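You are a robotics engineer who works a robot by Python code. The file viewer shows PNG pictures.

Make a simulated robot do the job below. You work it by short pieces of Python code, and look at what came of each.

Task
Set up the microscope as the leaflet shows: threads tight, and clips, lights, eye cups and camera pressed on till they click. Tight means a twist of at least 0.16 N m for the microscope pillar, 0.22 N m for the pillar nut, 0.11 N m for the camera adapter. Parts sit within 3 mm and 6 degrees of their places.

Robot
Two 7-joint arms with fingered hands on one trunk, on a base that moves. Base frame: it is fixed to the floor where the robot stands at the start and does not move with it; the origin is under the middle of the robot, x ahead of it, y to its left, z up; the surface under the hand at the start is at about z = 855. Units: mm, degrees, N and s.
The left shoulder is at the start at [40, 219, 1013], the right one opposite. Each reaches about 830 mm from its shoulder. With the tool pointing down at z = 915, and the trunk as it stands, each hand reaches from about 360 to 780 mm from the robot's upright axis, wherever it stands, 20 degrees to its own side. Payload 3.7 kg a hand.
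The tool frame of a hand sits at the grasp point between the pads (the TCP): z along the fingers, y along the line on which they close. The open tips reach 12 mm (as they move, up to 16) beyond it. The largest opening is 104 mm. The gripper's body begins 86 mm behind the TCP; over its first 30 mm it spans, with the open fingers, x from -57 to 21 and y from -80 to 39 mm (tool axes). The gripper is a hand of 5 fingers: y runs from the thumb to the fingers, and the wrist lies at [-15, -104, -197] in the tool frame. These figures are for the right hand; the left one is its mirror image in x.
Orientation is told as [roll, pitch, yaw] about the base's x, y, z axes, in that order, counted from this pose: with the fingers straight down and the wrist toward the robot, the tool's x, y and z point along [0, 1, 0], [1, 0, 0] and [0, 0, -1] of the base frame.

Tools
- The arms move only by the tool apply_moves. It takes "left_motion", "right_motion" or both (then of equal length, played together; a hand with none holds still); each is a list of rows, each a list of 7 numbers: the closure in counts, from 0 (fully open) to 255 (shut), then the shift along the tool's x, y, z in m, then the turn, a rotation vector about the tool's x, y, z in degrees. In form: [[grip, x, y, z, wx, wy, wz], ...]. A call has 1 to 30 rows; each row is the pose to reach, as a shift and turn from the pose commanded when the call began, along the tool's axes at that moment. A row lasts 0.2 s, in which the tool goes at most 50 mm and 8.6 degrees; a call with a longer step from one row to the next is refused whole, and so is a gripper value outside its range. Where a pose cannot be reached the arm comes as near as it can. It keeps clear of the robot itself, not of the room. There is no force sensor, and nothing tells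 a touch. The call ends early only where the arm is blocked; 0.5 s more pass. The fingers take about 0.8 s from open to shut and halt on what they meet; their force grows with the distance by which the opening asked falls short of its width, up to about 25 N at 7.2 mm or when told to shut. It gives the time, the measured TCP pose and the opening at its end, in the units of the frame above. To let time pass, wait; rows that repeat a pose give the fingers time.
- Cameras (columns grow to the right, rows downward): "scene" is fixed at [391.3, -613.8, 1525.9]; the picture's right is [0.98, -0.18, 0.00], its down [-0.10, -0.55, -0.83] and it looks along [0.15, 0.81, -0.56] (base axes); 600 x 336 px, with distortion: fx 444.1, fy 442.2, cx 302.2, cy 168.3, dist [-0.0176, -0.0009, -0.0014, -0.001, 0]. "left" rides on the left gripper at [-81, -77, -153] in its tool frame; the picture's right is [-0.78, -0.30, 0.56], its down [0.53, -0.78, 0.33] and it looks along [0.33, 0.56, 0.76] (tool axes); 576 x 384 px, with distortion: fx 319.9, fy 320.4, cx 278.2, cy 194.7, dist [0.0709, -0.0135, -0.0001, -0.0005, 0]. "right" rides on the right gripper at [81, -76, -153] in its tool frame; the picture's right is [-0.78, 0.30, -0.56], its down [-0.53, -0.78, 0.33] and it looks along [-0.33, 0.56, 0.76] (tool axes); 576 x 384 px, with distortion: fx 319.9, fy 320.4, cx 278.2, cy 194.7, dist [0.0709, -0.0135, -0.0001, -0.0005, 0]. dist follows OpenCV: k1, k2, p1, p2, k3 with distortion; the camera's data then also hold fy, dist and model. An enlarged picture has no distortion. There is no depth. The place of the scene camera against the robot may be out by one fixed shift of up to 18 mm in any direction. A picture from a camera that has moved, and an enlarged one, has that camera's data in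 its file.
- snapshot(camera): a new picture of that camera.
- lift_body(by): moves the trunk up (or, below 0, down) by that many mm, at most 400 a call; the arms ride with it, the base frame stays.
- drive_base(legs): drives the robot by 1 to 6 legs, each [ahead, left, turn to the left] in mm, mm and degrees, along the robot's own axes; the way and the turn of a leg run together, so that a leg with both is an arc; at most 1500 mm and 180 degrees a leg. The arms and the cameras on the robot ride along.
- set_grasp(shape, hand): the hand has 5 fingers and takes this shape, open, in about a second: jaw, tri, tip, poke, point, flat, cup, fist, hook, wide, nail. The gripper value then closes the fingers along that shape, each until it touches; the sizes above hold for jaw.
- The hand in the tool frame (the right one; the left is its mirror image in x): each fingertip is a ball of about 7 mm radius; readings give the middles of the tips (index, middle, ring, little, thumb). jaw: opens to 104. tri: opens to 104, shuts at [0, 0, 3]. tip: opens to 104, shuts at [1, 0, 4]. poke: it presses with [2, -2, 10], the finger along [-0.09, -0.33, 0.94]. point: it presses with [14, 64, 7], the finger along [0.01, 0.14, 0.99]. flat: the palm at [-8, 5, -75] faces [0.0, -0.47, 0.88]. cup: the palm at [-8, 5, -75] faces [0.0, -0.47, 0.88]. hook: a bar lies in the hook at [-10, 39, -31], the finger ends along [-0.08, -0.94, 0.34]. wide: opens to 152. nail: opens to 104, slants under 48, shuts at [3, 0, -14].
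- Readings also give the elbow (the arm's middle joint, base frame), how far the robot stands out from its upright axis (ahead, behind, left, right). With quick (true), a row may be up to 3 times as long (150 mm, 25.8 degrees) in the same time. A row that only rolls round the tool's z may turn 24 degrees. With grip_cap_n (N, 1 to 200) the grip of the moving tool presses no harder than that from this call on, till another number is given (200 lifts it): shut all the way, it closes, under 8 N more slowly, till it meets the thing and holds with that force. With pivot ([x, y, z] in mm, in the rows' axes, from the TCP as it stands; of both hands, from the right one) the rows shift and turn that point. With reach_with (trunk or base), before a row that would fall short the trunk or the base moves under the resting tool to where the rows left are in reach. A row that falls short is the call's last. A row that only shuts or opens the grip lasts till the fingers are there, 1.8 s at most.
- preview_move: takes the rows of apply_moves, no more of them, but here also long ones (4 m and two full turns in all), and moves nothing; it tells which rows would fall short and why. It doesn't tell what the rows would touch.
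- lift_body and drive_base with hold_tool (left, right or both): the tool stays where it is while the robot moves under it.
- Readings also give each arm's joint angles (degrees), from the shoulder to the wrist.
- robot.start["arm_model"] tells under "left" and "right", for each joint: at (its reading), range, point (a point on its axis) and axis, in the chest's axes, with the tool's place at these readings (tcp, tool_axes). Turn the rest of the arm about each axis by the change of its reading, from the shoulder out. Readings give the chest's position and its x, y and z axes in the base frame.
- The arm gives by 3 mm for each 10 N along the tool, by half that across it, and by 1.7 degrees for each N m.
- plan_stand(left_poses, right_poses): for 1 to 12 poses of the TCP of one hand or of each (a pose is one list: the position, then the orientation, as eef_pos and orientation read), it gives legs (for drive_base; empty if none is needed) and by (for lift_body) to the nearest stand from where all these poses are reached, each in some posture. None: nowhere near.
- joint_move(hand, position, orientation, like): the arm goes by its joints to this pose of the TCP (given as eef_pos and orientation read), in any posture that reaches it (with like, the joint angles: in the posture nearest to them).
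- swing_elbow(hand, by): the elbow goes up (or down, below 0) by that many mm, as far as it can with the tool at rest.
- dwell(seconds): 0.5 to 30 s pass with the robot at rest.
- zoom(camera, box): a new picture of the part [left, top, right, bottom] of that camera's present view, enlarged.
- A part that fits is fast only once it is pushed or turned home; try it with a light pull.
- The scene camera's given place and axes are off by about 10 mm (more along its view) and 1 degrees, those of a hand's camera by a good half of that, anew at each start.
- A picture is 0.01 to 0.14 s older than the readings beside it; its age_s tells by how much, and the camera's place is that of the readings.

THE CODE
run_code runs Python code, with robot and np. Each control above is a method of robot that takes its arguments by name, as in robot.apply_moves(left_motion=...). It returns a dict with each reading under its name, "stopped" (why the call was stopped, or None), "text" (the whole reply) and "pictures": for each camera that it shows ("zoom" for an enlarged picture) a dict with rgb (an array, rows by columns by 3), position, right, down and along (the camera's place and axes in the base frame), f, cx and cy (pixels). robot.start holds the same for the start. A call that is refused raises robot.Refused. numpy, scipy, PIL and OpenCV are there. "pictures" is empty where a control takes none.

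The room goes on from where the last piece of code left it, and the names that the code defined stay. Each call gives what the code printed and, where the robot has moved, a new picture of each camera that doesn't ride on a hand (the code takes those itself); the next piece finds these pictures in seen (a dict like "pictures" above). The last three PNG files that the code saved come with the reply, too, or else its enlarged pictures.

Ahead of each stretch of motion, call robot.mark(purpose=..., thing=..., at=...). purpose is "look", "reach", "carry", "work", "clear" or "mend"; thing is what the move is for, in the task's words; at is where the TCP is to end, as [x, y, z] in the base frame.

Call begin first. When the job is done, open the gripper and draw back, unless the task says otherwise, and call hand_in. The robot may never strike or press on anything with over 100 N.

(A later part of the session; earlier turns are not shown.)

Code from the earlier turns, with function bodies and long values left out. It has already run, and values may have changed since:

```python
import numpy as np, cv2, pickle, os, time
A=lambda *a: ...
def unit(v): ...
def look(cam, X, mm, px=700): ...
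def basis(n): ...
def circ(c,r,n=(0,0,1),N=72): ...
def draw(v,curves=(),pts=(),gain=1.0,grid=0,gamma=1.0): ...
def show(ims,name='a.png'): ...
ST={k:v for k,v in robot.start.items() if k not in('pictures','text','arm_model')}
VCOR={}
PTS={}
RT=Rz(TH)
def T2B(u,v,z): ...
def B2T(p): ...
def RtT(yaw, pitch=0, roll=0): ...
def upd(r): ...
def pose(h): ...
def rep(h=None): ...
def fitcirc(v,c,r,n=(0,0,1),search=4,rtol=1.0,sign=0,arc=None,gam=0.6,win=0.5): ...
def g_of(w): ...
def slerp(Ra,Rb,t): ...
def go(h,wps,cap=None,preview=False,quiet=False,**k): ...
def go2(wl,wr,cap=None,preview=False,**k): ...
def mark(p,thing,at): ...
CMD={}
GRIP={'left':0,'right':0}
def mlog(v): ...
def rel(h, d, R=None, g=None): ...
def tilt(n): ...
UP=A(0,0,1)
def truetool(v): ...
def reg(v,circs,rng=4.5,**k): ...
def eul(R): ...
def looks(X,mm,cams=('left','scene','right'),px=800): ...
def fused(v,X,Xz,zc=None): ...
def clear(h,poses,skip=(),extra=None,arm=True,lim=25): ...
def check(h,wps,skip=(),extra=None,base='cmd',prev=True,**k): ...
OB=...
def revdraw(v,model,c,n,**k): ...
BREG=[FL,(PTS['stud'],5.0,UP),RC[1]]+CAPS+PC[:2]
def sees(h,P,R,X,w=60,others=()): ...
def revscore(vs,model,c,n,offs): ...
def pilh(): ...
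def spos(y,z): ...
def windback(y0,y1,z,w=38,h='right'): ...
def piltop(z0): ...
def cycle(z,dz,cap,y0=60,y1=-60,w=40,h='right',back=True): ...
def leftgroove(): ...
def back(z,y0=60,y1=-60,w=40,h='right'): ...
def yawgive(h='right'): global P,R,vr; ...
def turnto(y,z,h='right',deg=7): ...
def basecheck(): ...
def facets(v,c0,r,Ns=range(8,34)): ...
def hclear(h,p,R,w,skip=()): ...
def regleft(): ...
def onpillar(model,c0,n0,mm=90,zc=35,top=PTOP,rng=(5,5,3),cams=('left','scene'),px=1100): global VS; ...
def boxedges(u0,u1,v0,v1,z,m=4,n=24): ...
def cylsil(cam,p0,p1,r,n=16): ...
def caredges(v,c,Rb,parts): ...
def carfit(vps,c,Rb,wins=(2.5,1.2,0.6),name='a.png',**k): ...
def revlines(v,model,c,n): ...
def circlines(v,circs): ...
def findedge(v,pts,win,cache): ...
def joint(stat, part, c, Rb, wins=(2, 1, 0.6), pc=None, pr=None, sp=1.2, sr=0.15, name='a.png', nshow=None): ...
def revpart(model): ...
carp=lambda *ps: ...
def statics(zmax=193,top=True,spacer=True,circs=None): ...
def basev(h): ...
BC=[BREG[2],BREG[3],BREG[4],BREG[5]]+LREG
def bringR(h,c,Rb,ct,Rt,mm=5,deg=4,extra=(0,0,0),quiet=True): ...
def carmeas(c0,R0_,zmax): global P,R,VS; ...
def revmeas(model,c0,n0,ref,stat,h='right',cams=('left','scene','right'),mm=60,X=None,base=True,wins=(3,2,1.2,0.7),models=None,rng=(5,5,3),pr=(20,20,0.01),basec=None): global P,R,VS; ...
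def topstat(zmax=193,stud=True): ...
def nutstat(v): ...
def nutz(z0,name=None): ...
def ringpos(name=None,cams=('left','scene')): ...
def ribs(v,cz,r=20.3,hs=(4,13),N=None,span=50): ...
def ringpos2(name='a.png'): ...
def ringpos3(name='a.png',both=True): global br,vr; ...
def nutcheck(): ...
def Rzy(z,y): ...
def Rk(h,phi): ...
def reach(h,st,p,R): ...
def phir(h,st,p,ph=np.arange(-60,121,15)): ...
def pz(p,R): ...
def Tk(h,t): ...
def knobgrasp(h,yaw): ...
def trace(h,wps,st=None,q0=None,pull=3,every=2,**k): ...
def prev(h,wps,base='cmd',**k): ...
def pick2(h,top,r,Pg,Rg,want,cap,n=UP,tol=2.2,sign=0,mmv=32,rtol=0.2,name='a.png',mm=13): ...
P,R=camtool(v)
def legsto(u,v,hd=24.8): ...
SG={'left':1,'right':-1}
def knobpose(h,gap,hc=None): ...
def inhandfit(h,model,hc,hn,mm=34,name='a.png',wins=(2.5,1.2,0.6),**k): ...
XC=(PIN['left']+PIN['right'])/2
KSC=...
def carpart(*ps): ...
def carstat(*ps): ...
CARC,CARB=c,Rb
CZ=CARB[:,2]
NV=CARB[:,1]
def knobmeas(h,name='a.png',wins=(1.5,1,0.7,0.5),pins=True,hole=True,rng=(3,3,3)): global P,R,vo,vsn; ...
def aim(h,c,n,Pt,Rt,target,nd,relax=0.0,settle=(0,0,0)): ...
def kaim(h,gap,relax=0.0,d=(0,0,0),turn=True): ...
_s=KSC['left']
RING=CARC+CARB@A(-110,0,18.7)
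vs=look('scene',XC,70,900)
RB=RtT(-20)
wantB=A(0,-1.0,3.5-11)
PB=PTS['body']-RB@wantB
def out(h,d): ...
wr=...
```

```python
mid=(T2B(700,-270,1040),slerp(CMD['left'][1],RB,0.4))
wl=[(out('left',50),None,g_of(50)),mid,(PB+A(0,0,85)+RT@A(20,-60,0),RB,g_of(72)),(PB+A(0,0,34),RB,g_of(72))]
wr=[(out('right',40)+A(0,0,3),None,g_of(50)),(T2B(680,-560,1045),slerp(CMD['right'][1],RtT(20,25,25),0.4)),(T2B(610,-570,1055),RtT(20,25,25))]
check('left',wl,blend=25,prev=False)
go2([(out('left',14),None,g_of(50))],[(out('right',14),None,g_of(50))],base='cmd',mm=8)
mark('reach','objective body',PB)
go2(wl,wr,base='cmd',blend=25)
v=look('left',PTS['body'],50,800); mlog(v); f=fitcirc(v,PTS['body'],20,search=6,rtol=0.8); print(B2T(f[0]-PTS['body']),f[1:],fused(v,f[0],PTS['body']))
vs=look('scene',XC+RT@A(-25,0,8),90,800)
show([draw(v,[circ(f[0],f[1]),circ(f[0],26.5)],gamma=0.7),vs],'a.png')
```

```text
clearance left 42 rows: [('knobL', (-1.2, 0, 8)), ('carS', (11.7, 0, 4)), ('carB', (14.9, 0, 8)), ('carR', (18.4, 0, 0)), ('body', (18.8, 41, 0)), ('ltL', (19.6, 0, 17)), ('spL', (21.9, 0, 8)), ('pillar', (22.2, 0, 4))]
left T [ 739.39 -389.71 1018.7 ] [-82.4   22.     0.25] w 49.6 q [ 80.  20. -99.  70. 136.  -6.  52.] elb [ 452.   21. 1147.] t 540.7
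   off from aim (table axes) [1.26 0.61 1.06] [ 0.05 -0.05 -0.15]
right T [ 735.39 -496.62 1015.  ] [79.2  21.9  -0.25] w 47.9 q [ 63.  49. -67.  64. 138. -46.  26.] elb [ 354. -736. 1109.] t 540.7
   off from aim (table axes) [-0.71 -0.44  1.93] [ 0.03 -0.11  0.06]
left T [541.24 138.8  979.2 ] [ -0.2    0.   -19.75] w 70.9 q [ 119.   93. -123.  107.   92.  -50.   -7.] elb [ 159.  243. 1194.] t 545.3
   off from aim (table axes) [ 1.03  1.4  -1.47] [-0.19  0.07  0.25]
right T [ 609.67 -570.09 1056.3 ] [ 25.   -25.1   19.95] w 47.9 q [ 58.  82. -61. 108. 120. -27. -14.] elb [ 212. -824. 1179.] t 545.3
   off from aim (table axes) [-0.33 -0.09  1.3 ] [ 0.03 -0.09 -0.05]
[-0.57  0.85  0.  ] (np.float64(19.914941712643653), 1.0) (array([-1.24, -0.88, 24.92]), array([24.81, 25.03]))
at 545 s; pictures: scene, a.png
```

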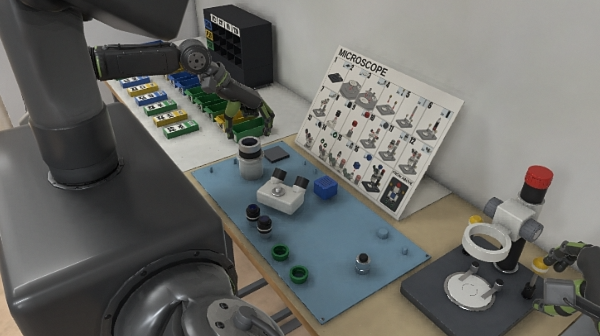

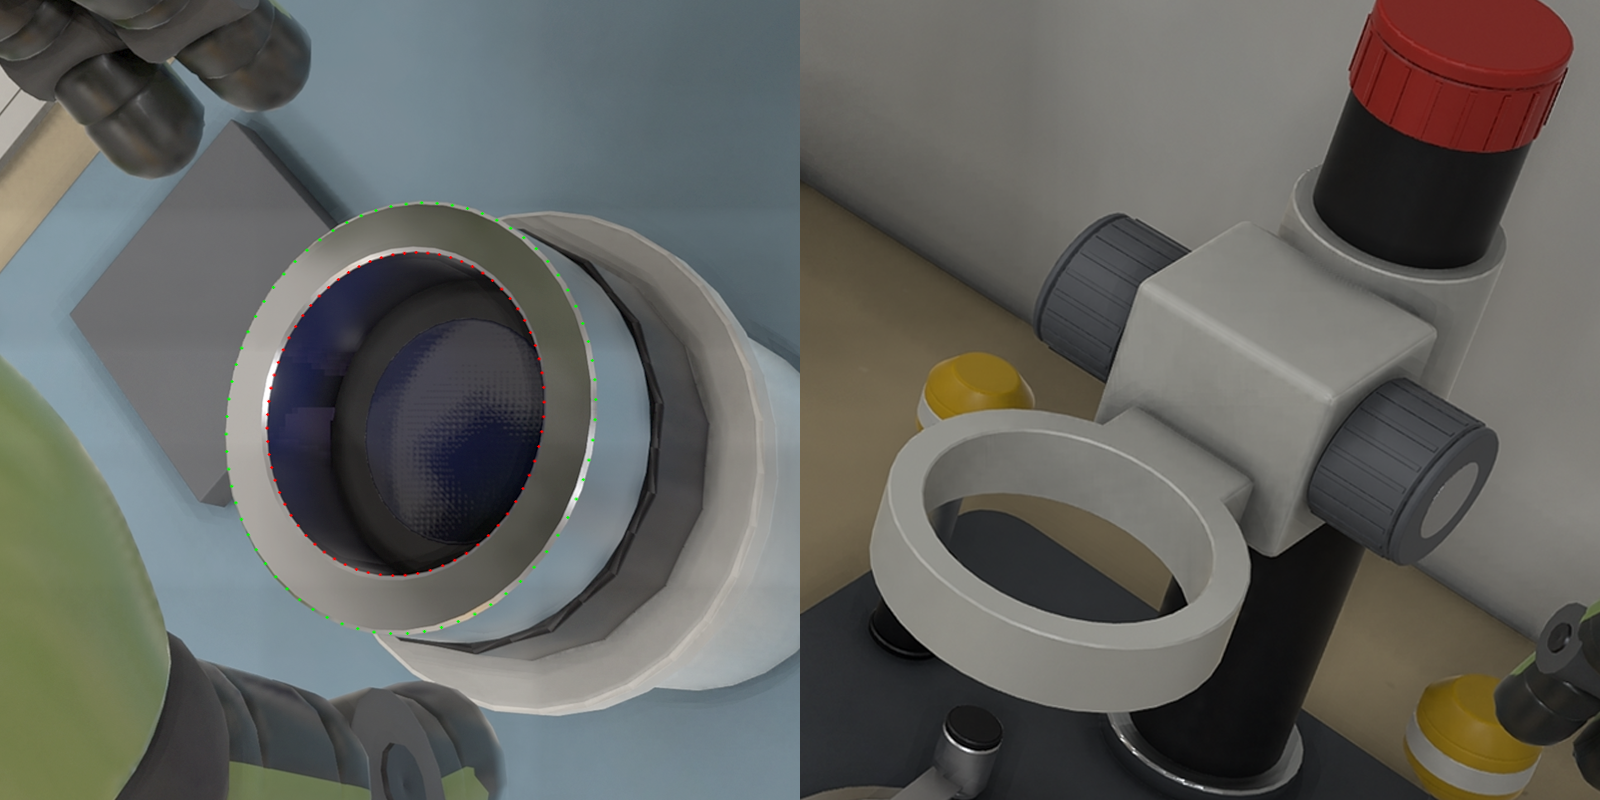

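```python
ihB,ok=pick2('left',PTS['body'],19.9,PB+RT@A(-0.6,0.0,0.5),RB,wantB,20,mmv=50,name=None or 'b.png')
B0=PTS['body']-A(0,0,100)
BODY=[('c',100,19.95,'all'),('c',99.5,26.6,'far'),('l',4,52,30),('c',1.0,29.8,'near'),('c',57.3,34.8,'near'),('l',86,98,26.8)]
vs=look('scene',B0+A(0,0,50),70,900); vl=look('left',B0+A(0,0,60),70,900)
show([revdraw(vs,BODY,B0,UP,gamma=0.7),revdraw(vl,BODY,B0,UP,gamma=0.7)],'a.png')
```

```text
at [-0.96 -0.79 -8.03] want [ 0.  -1.  -7.5] [-7.09 -8.97] (np.float64(20.086864139867796), 0.9777777777777777) give [ 0.77  1.69 -1.97]
left T [540.56 139.   945.4 ] [ -0.2    0.   -19.85] w 44.9 q [ 115.   92. -125.  106.   91.  -44.   -7.] elb [ 159.  245. 1194.] t 548.1
   tips [[-9.2, 29.9, 3.2], [9.5, 30.0, 3.8], [24.0, -6.8, -60.5], [36.4, -7.7, -65.8], [0.3, -31.5, 2.2]]
at 548 s; pictures: scene, b.png, a.png
```

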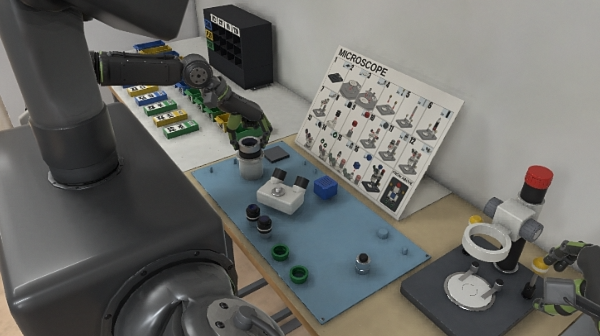

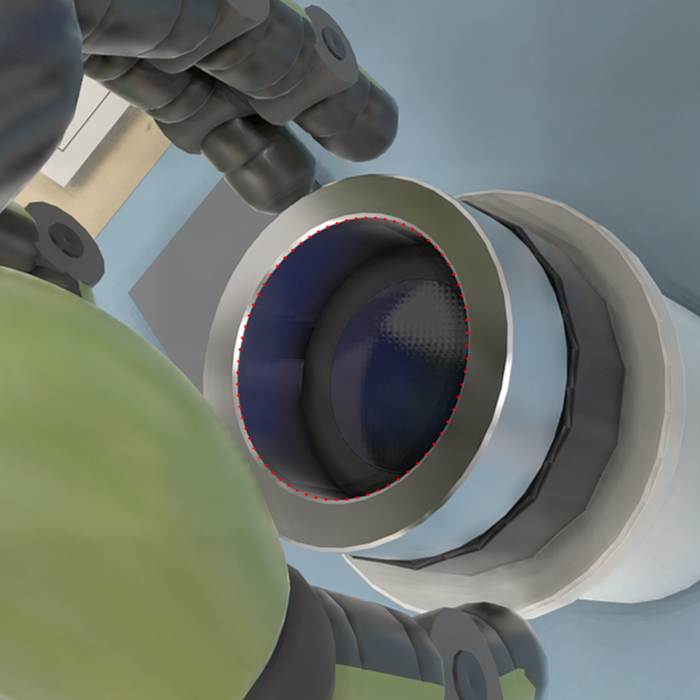

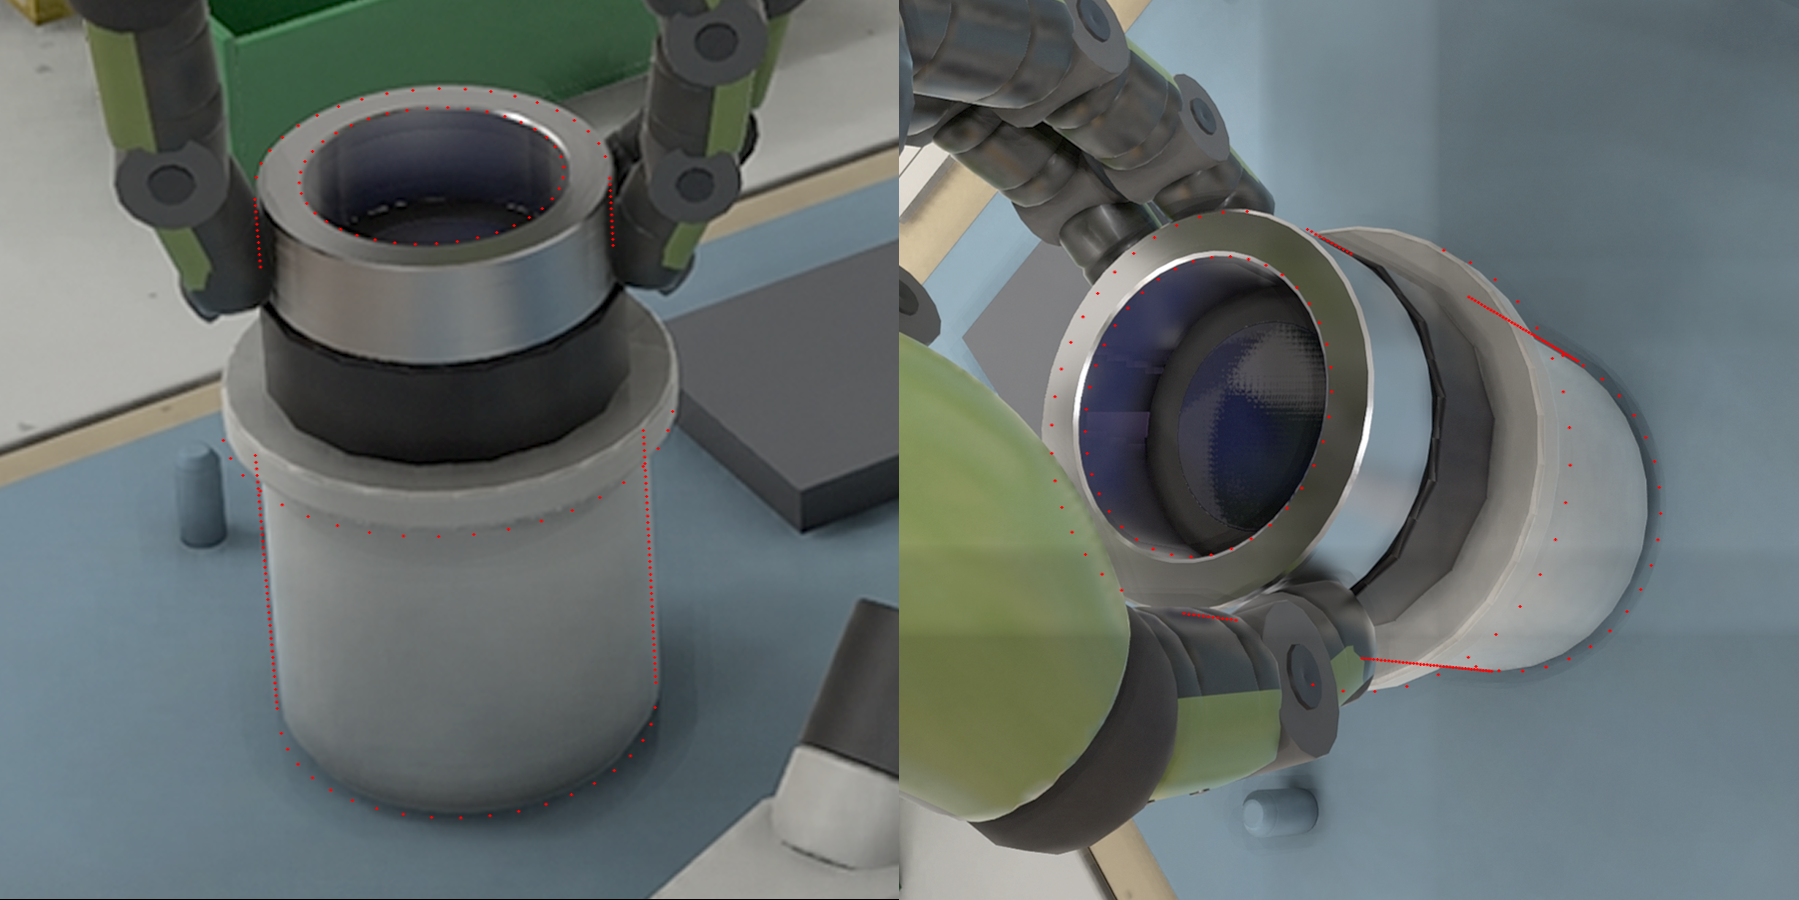

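```python
BODY=[('c',100,19.95,'all'),('c',99.5,26.8,'far'),('l',6,48,29.6),('c',3.8,29.4,'near'),('c',60,34.8,'near'),('c',64.6,34.8,'far')]
BODYO=[('c',100,19.95,'all'),('c',99.6,26.8,'near'),('l',6,25,29.6),('c',3.8,29.4,'near')]
OB.pop('body'); OB.pop('bodyF')
hcB=A(ihB[0]*0.5,-1.2,ihB[2]+100); exB=[(0,0,z,33) for z in(20,40,62)]
for y in(-60,-45,-30):
    RBt=RtT(y); Pt=RING+A(0,0,16)-RBt@hcB
    wl=[(CMD['left'][0]+A(0,0,110),None),(T2B(590,-20,1125),RtT(-35)),(Pt+RT@A(0,60,12),RBt),(Pt,RBt)]
    print(y,prev('left',wl+[(Pt-A(0,0,80),RBt)]))
RBt=RtT(-45); Pt=RING+A(0,0,16)-RBt@hcB
wl=[(CMD['left'][0]+A(0,0,110),None),(T2B(590,-20,1125),RtT(-35)),(Pt+RT@A(-8,60,12),RBt),(Pt,RBt)]
check('left',wl,extra=exB); clear('left',[(Pt-A(0,0,76),RBt,g_of(68))],skip=('carR',))
```

```text
-60 21 every row is in reach
-45 21 every row is in reach
-30 21 every row is in reach
 clearance left 49 rows: [('table', (6.4, 0, 'held')), ('carR', (14.1, 48, 'held')), ('carB', (14.2, 48, 'held'))]
  19 every row is in reach
 clearance left 1 rows: [('knobR', (6.9, 0, 9)), ('carB', (7.8, 0, 8))]
at 548 s; pictures: scene
```

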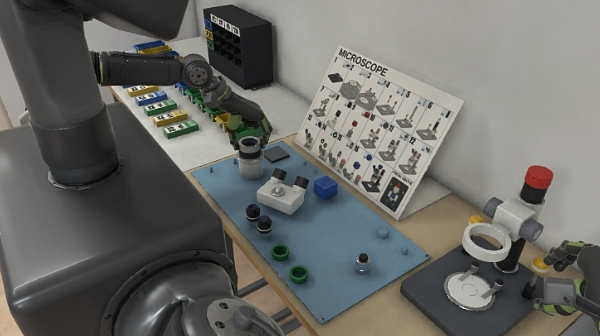

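```python
RBt=RtT(-62); Pt=RING+A(0,0,16)-RBt@hcB
wl=[(CMD['left'][0]+A(0,0,110),None),(T2B(590,-20,1125),RtT(-40)),(Pt+RT@A(-8,60,14),RBt),(Pt,RBt)]
clear('left',[(Pt-A(0,0,76),RBt,g_of(68))],skip=('carR',))
mark('carry','objective body',Pt-A(0,0,76))
go('left',wl,base='cmd',mm=38)
VS=looks(RING+A(0,0,45),95,px=900); Pm,Rm=pose('left'); c0=Pm+Rm@hcB
show([revdraw(v,BODY,c0,UP,gamma=0.8) for v in VS[:2]],'a.png'); show([revdraw(VS[2],BODY,c0,UP,gamma=0.8)],'b.png')
```

```text
clearance left 1 rows: [('knobR', (14.4, 0, 9)), ('carB', (20.3, 0, 8))]
left T [ 673.58 -440.67 1116.7 ] [  0.1    0.1  -61.75] w 43.4 q [107.  -2. -98.  55. 113. -56.  -6.] elb [ 454. -107. 1299.] t 553.5
   off from aim (table axes) [ 1.38  2.13 -0.37] [ 0.14 -0.04  0.25]
at 553 s; pictures: scene, a.png, b.png
```

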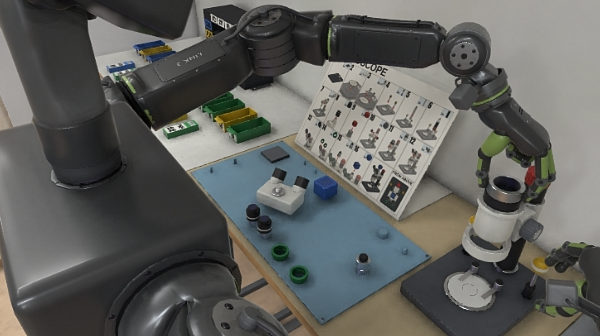

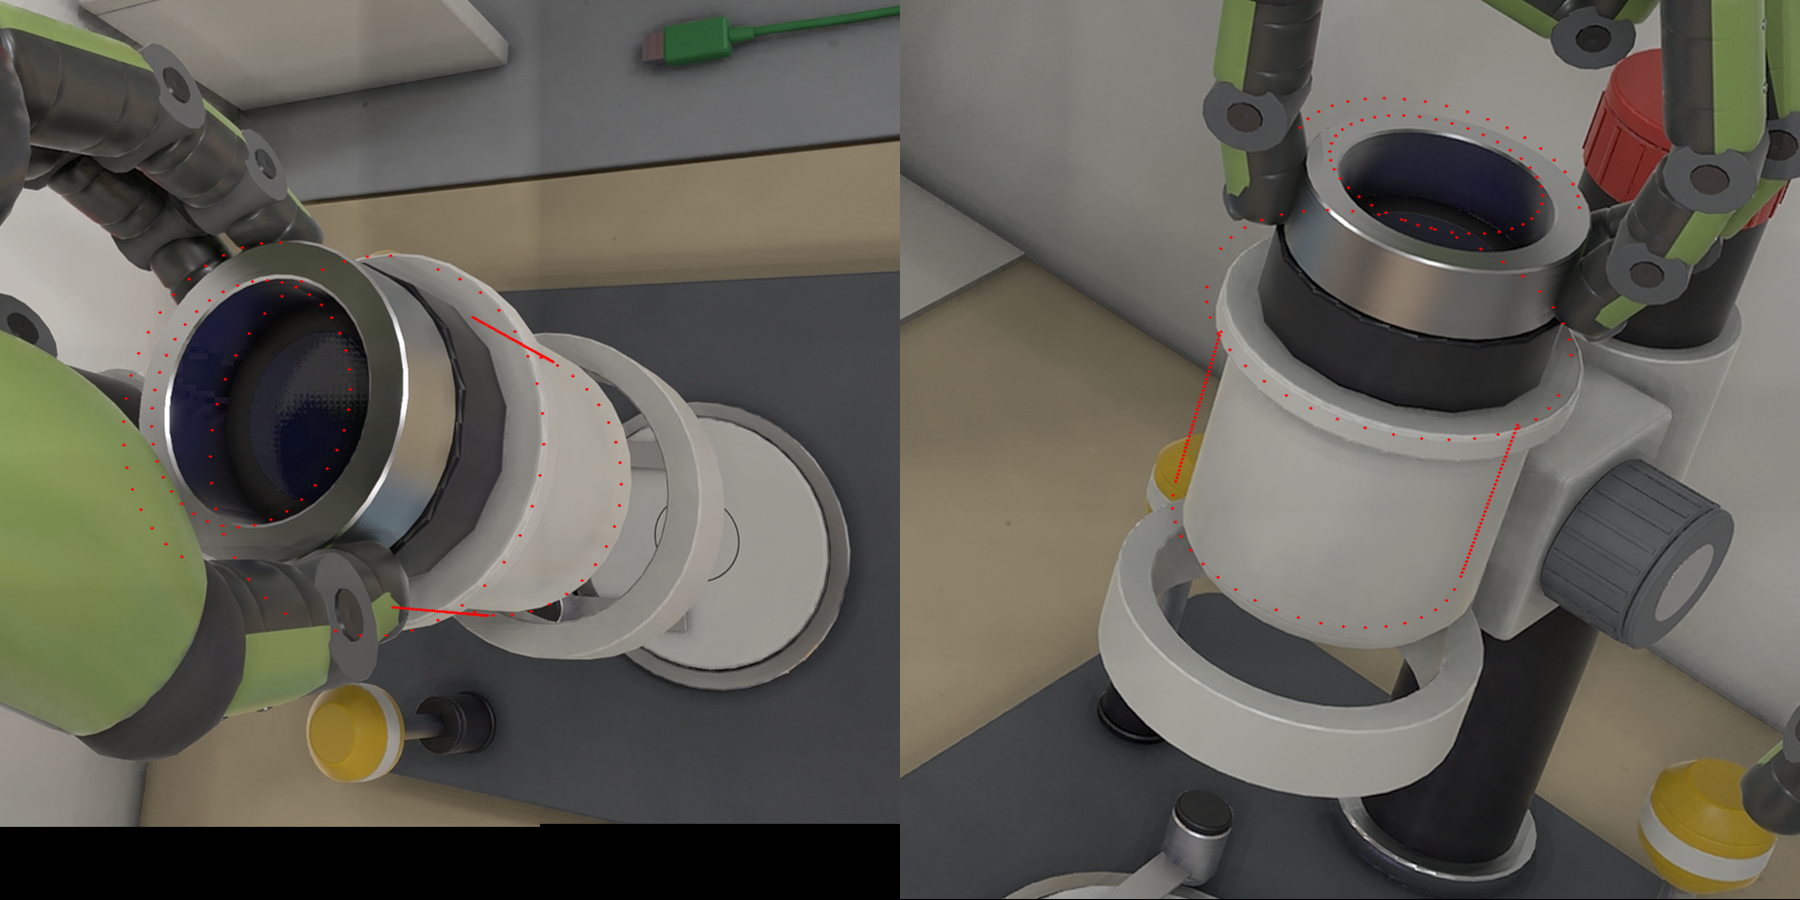

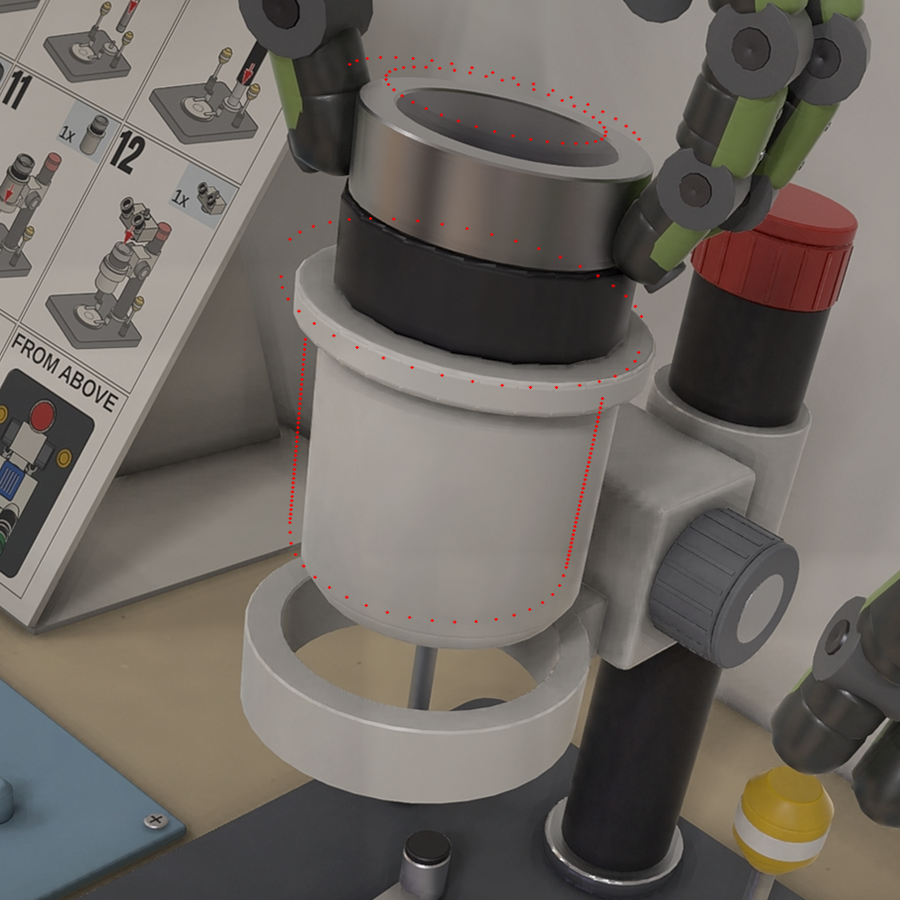

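```python
RINGC=[(RING,30.4,CZ,{'arc':(0.3,1)}),(RING-CZ*18.4,38,CZ,{'arc':(0.2,1)})]
def ringstat(v):
    out=circlines(v,RINGC[:1]+([RINGC[1]] if v.cam=='right' else [RINGC[1][:3]+({'arc':(0.6,1)},)]))
    if v.cam=='right': out+=revlines(v,[('l',64,86,18.8),('l',-95,-25,18.8)],CARC,CZ)
    else: out+=circlines(v,[BC[4],BC[0][:3]+({'arc':(0.1,1)},)])
    return out
def partmeas(h,model,c0,n0,ref,stat,X,mm,models=None,rng=(4,4,4),cams=('left','scene','right'),wins=(2,1.3,0.8,0.55),regc=None,px=1100,pr=(20,20,0.01),nd=UP,step=0.5,name='a.png'):
    global P,R,VS
    VS=looks(X,mm,cams,px); md=lambda v:(models or {}).get(v.cam,model)
    for v in VS:
        if v.cam!='scene' and v.key not in VCOR and regc: reg(v,regc(v),rng=5,verbose=False)
    c=A(c0)
    if rng:
        offs=np.array(np.meshgrid(*[np.arange(-r,r+.01,step) for r in rng])).reshape(3,-1).T@RT.T
        c=c+offs[sum(revscore([v],md(v),c,n0,offs) for v in VS if md(v)).argmax()]
    a,b=basis(n0)
    c,Rb=joint([(v,stat) for v in VS if v.cam!='scene'],[(v,revpart(md(v))) for v in VS if md(v)],c,np.array([a,b,unit(n0)]).T,wins=wins,pr=pr,sp=2.0,name=name); n=Rb[:,2]
    own=[v for v in VS if v.cam==h]; P,R=truetool(own[0]) if own else pose(h)
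    print('part',B2T(c-ref),'tilt',tilt(n)-tilt(nd),'in hand',R.T@(c-P),R.T@n,'give',B2T(P-CMD[h][0]),B2T(pose(h)[0]-CMD[h][0])); return c,n
bregc=lambda v: RINGC if v.cam=='right' else [RINGC[0],BC[4]]
BODY=[('c',100,19.95,'all'),('c',99.5,26.8,'far'),('l',6,48,29.6),('c',3.8,29.4,'near'),('c',60,34.8,'near')]
BODYR=[('c',99.5,26.8,'far'),('l',6,52,29.6),('c',60,34.8,'near'),('l',87,97,26.8)]
c,n=partmeas('left',BODY,c0+RT@A(0,-2,-3),UP,RING,ringstat,RING+A(0,0,30),110,{'left':BODYO,'right':BODYR},regc=bregc,px=1300)
```

```text
lS 130/160 rS 158/184 lP 123/153 sP 111/159 rP 83/142 [('left', [-0.78, -2.32, 1.88, -0.13, -0.03, 0.03]), ('right', [-0.32, -1.46, 0.09, -0.01, -0.03, 0.07])]
part [ 1.25 -1.01 13.2 ] tilt [-0.1   0.15] in hand [-1.51 -0.56 92.7 ] [ 0. -0. -1.] give [ 1.53 -0.18 -2.07] [ 1.38  2.13 -0.37]
at 553 s; pictures: a.png
```

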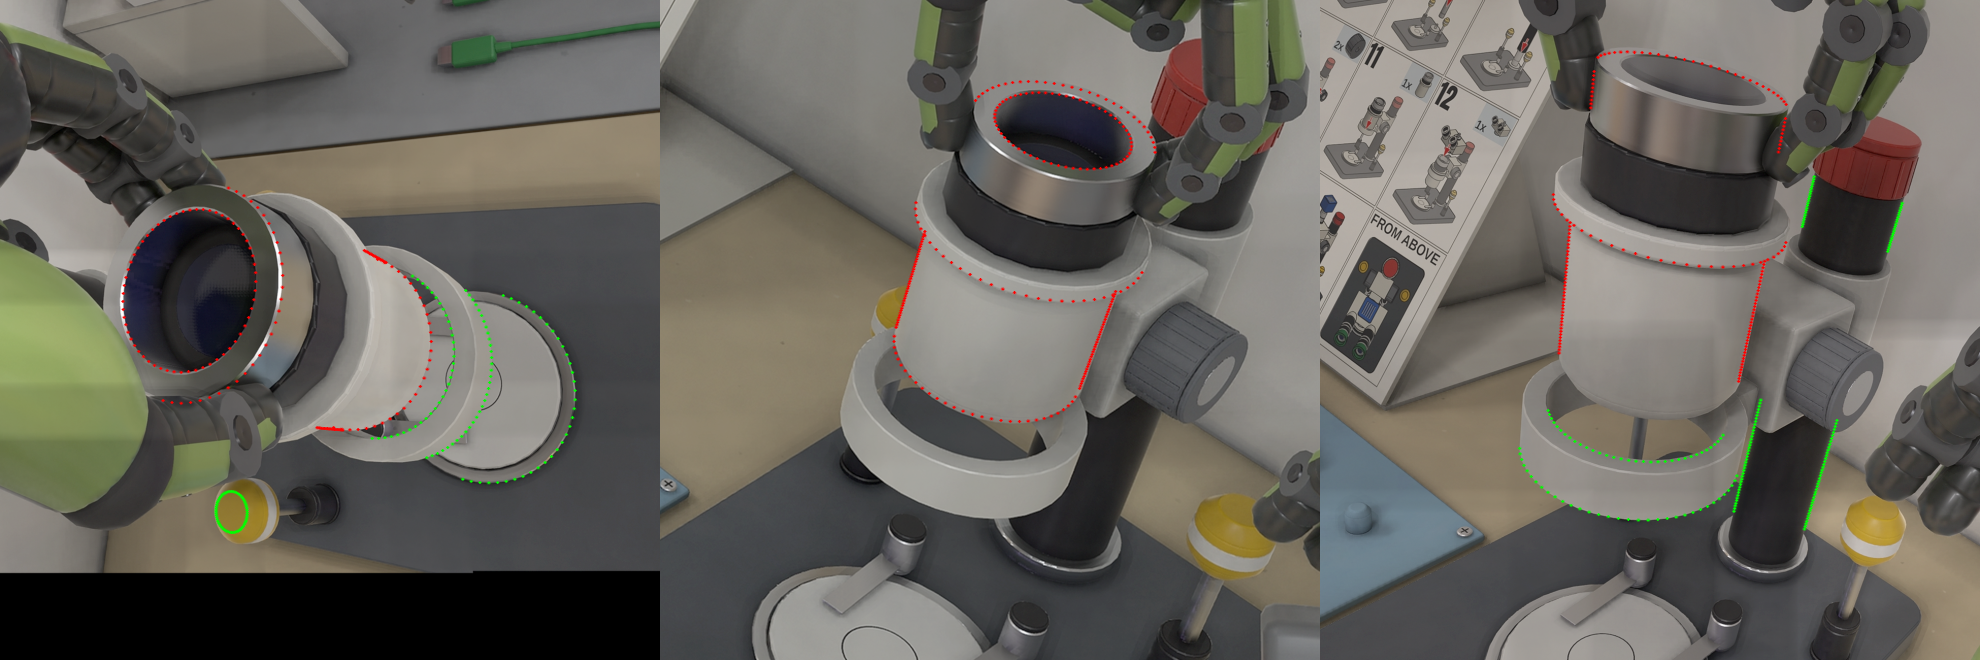

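```python
go('left',[aim('left',c,n,P,R,RING+A(0,0,3),n,0.5,(0.7,0.7,-0.4))],base='cmd',mm=5)
c,n=partmeas('left',BODY,RING+A(0,0,3),n,RING,ringstat,RING+A(0,0,30),110,{'left':BODYO[:3],'right':BODYR},regc=bregc,px=1300,rng=(2,2,2))
```

```text
left T [ 672.65 -441.01 1107.8 ] [  0.1    0.1  -61.75] w 43.6 q [105.  -2. -96.  56. 109. -56.  -5.] elb [ 457. -100. 1284.] t 554.6
   off from aim (table axes) [1.36 0.06 0.92] [ 0.14 -0.04  0.25]
   lS 126/159 rS 154/184 lP 108/121 sP 105/161 rP 80/138 [('left', [-0.37, -1.89, 1.71, -0.13, -0.14, 0.01]), ('right', [-0.41, -1.75, 0.01, -0.03, -0.05, 0.06])]
part [0.74 0.52 4.81] tilt [-0.11  0.12] in hand [-1.41 -0.59 92.74] [ 0. -0. -1.] give [ 1.96 -0.44 -0.23] [1.36 0.06 0.92]
at 555 s; pictures: scene, a.png
```

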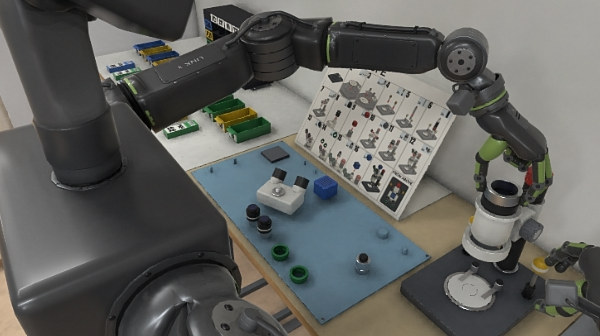

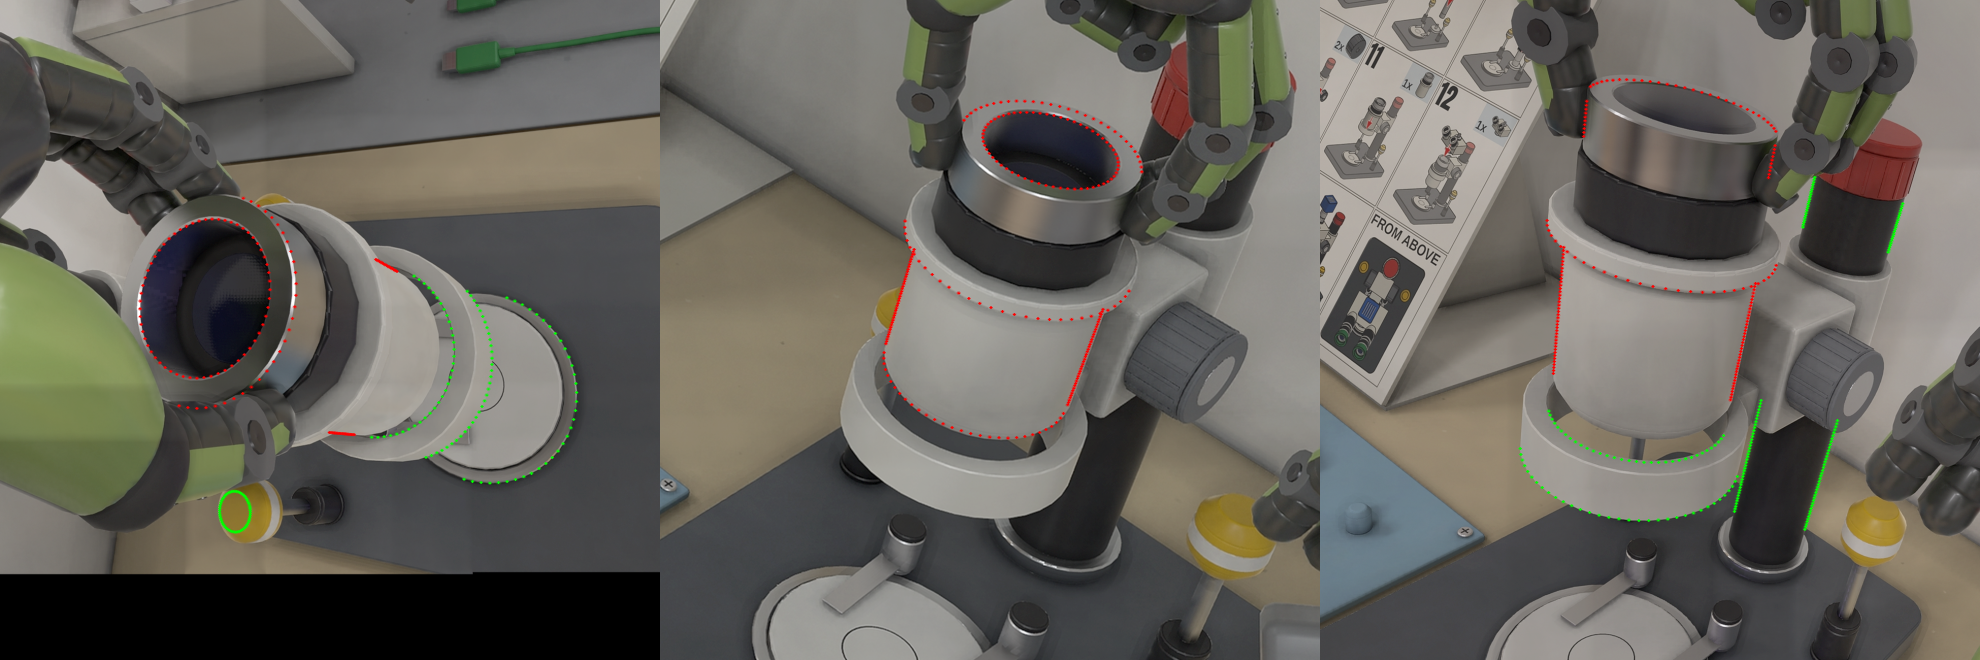

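```python
go('left',[aim('left',c,n,P,R,RING+A(0,0,2),n),aim('left',c,n,P,R,RING-A(0,0,10),n)],base='cmd',mm=4,blend=1)
BODYI=[('c',100,19.95,'all'),('c',99.5,26.8,'far'),('c',60,34.8,'near'),('l',87,97,26.8)]
def ringstat2(v):
    out=circlines(v,[RINGC[1]] if v.cam=='right' else [RINGC[1][:3]+({'arc':(0.6,1)},)])
    if v.cam=='right': out+=revlines(v,[('l',64,86,18.8),('l',-95,-25,18.8)],CARC,CZ)
    else: out+=circlines(v,[BC[4],BC[0][:3]+({'arc':(0.1,1)},)])
    return out
c,n=partmeas('left',BODYI,RING-A(0,0,10),n,RING,ringstat2,RING+A(0,0,30),110,{'left':BODYO[:2],'right':BODYI[1:]},regc=lambda v:[RINGC[1],BC[4]],px=1300,rng=(2,2,6))
```

```text
left T [ 670.07 -441.58 1093.1 ] [  0.1    0.1  -61.75] w 42.4 q [104.  -1. -96.  57. 108. -55.  -4.] elb [ 460. -102. 1277.] t 556.2
   off from aim (table axes) [-0.48  0.01  1.03] [ 0.14 -0.04  0.25]
   lS 109/127 rS 128/138 lP 77/87 sP 79/123 rP 44/58 [('left', [-1.45, -1.03, 0.9, -0.1, -0.01, 0.0]), ('right', [-0.15, -1.4, -0.69, 0.07, -0.05, 0.01])]
part [  0.31   0.33 -10.38] tilt [-0.1  -0.41] in hand [-0.34 -1.21 93.33] [-0.    0.01 -1.  ] give [ 1.59 -1.09 -0.03] [-0.48  0.01  1.03]
at 556 s; pictures: scene, a.png
```

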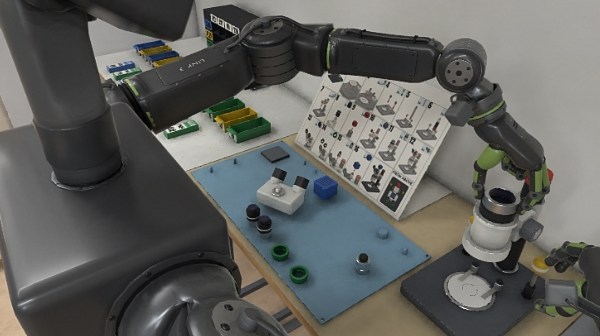

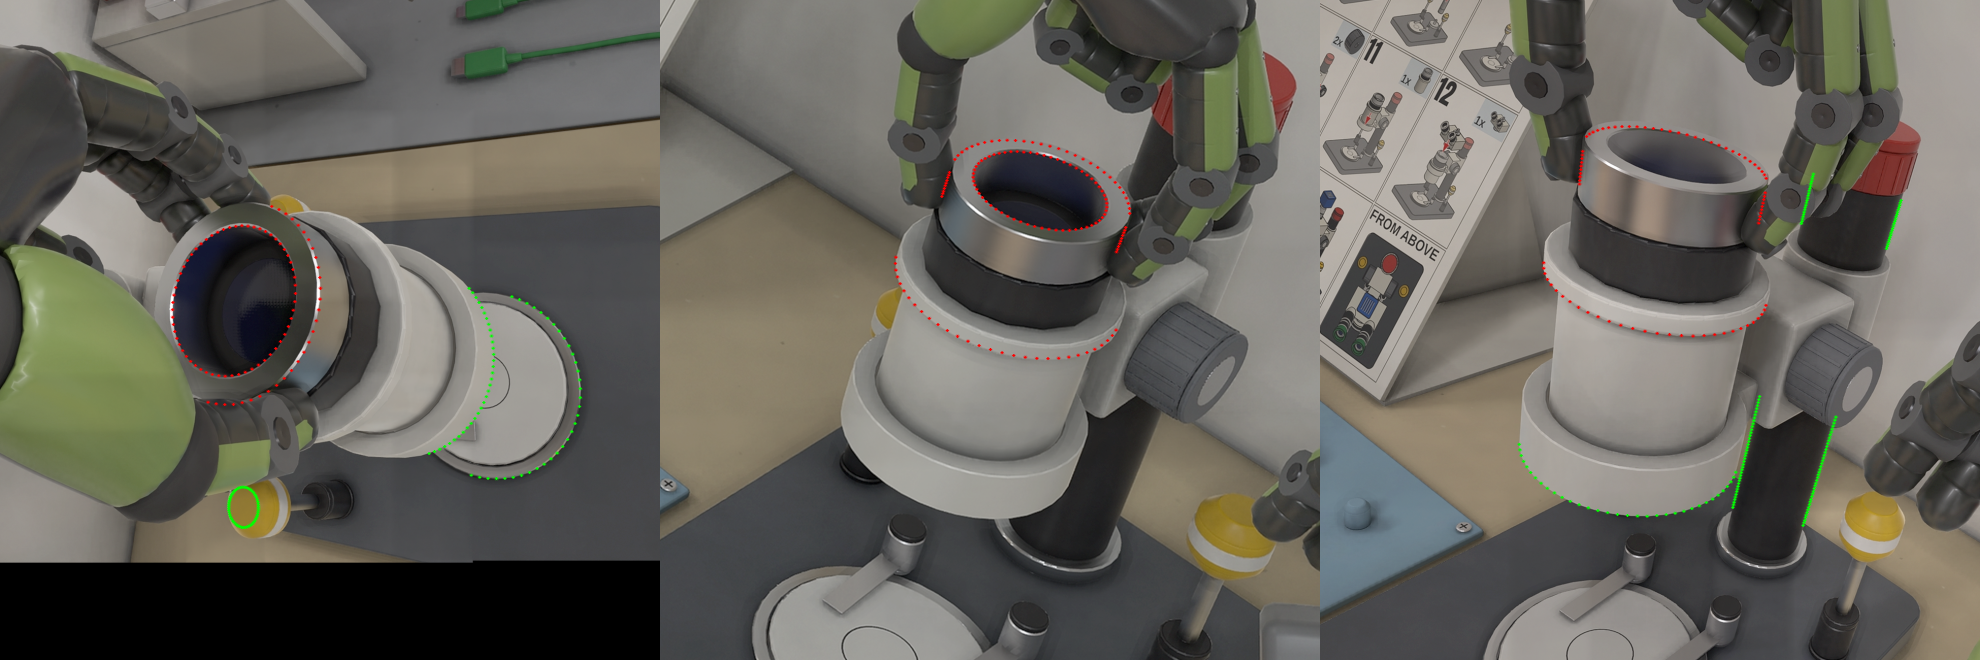

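```python
go('left',[rel('left',(0,0,-50.6))],base='cmd',mm=9)
def ringstat3(v):
    if v.cam=='right': return circlines(v,[RINGC[1]])+revlines(v,[('l',-95,-35,18.8)],CARC,CZ)+circlines(v,[BC[7],BC[0]])
    return circlines(v,[BC[4],RINGC[1][:3]+({'arc':(0.6,1)},),BC[0][:3]+({'arc':(0.3,1)},)])
c,n=partmeas('left',BODYI,RING-A(0,0,60),n,RING,ringstat3,RING+A(0,0,-10),110,{'left':BODYO[:2],'right':BODYI[1:]},regc=lambda v:[RINGC[1],BC[4]],px=1300,rng=(2,2,4))
```

```text
left T [ 671.75 -440.81 1043.4 ] [  0.1   -0.1  -61.85] w 42.4 q [ 99.  -0. -98.  60. 104. -50.  -3.] elb [ 465.  -96. 1250.] t 558.3
   off from aim (table axes) [1.2  0.78 1.93] [-0.04 -0.14  0.15]
   lS 81/94 rS 150/209 lP 73/88 sP 76/122 rP 47/76 [('left', [-2.04, -1.47, 2.53, -0.13, -0.06, 0.06]), ('right', [-0.64, -1.53, 1.79, -0.16, -0.06, 0.18])]
part [  1.62   1.36 -58.42] tilt [-0.75 -0.51] in hand [-0.01 -1.11 92.92] [-0.01  0.   -1.  ] give [ 2.57 -0.05  2.13] [1.2  0.78 1.93]
at 565 s; pictures: scene, a.png
```

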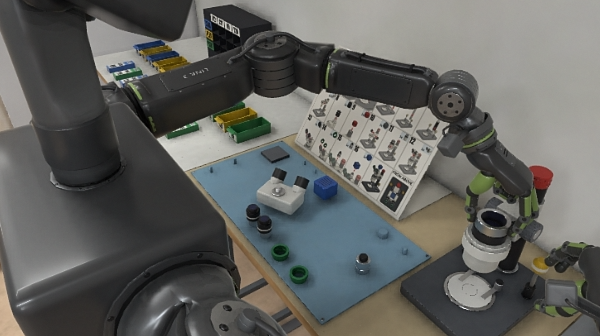

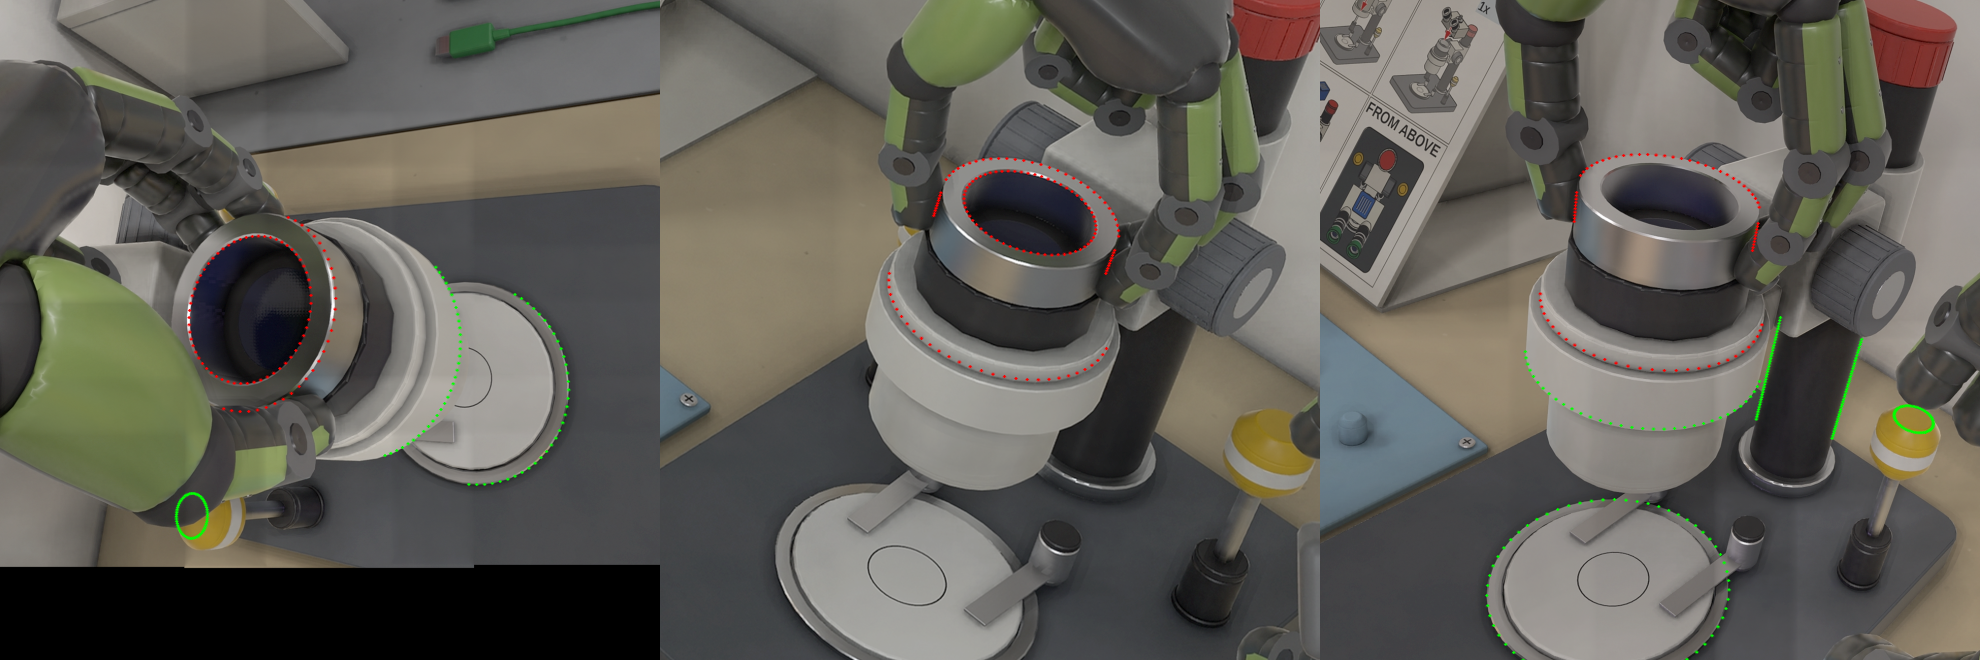

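```python
va=look('right',RING+RT@A(-20,-20,0),32,900); vb=look('scene',RING+RT@A(-20,-10,0),36,900); show([draw(va,gamma=0.8),draw(vb,gamma=0.8)],'a.png'); print(ST['left_fingertips'])
```

```text
[[-9.2, 29.9, 3.2], [9.6, 29.5, 3.6], [24.9, -4.2, -65.9], [36.4, -5.1, -71.1], [0.2, -30.2, 3.2]]
at 565 s; pictures: a.png
```

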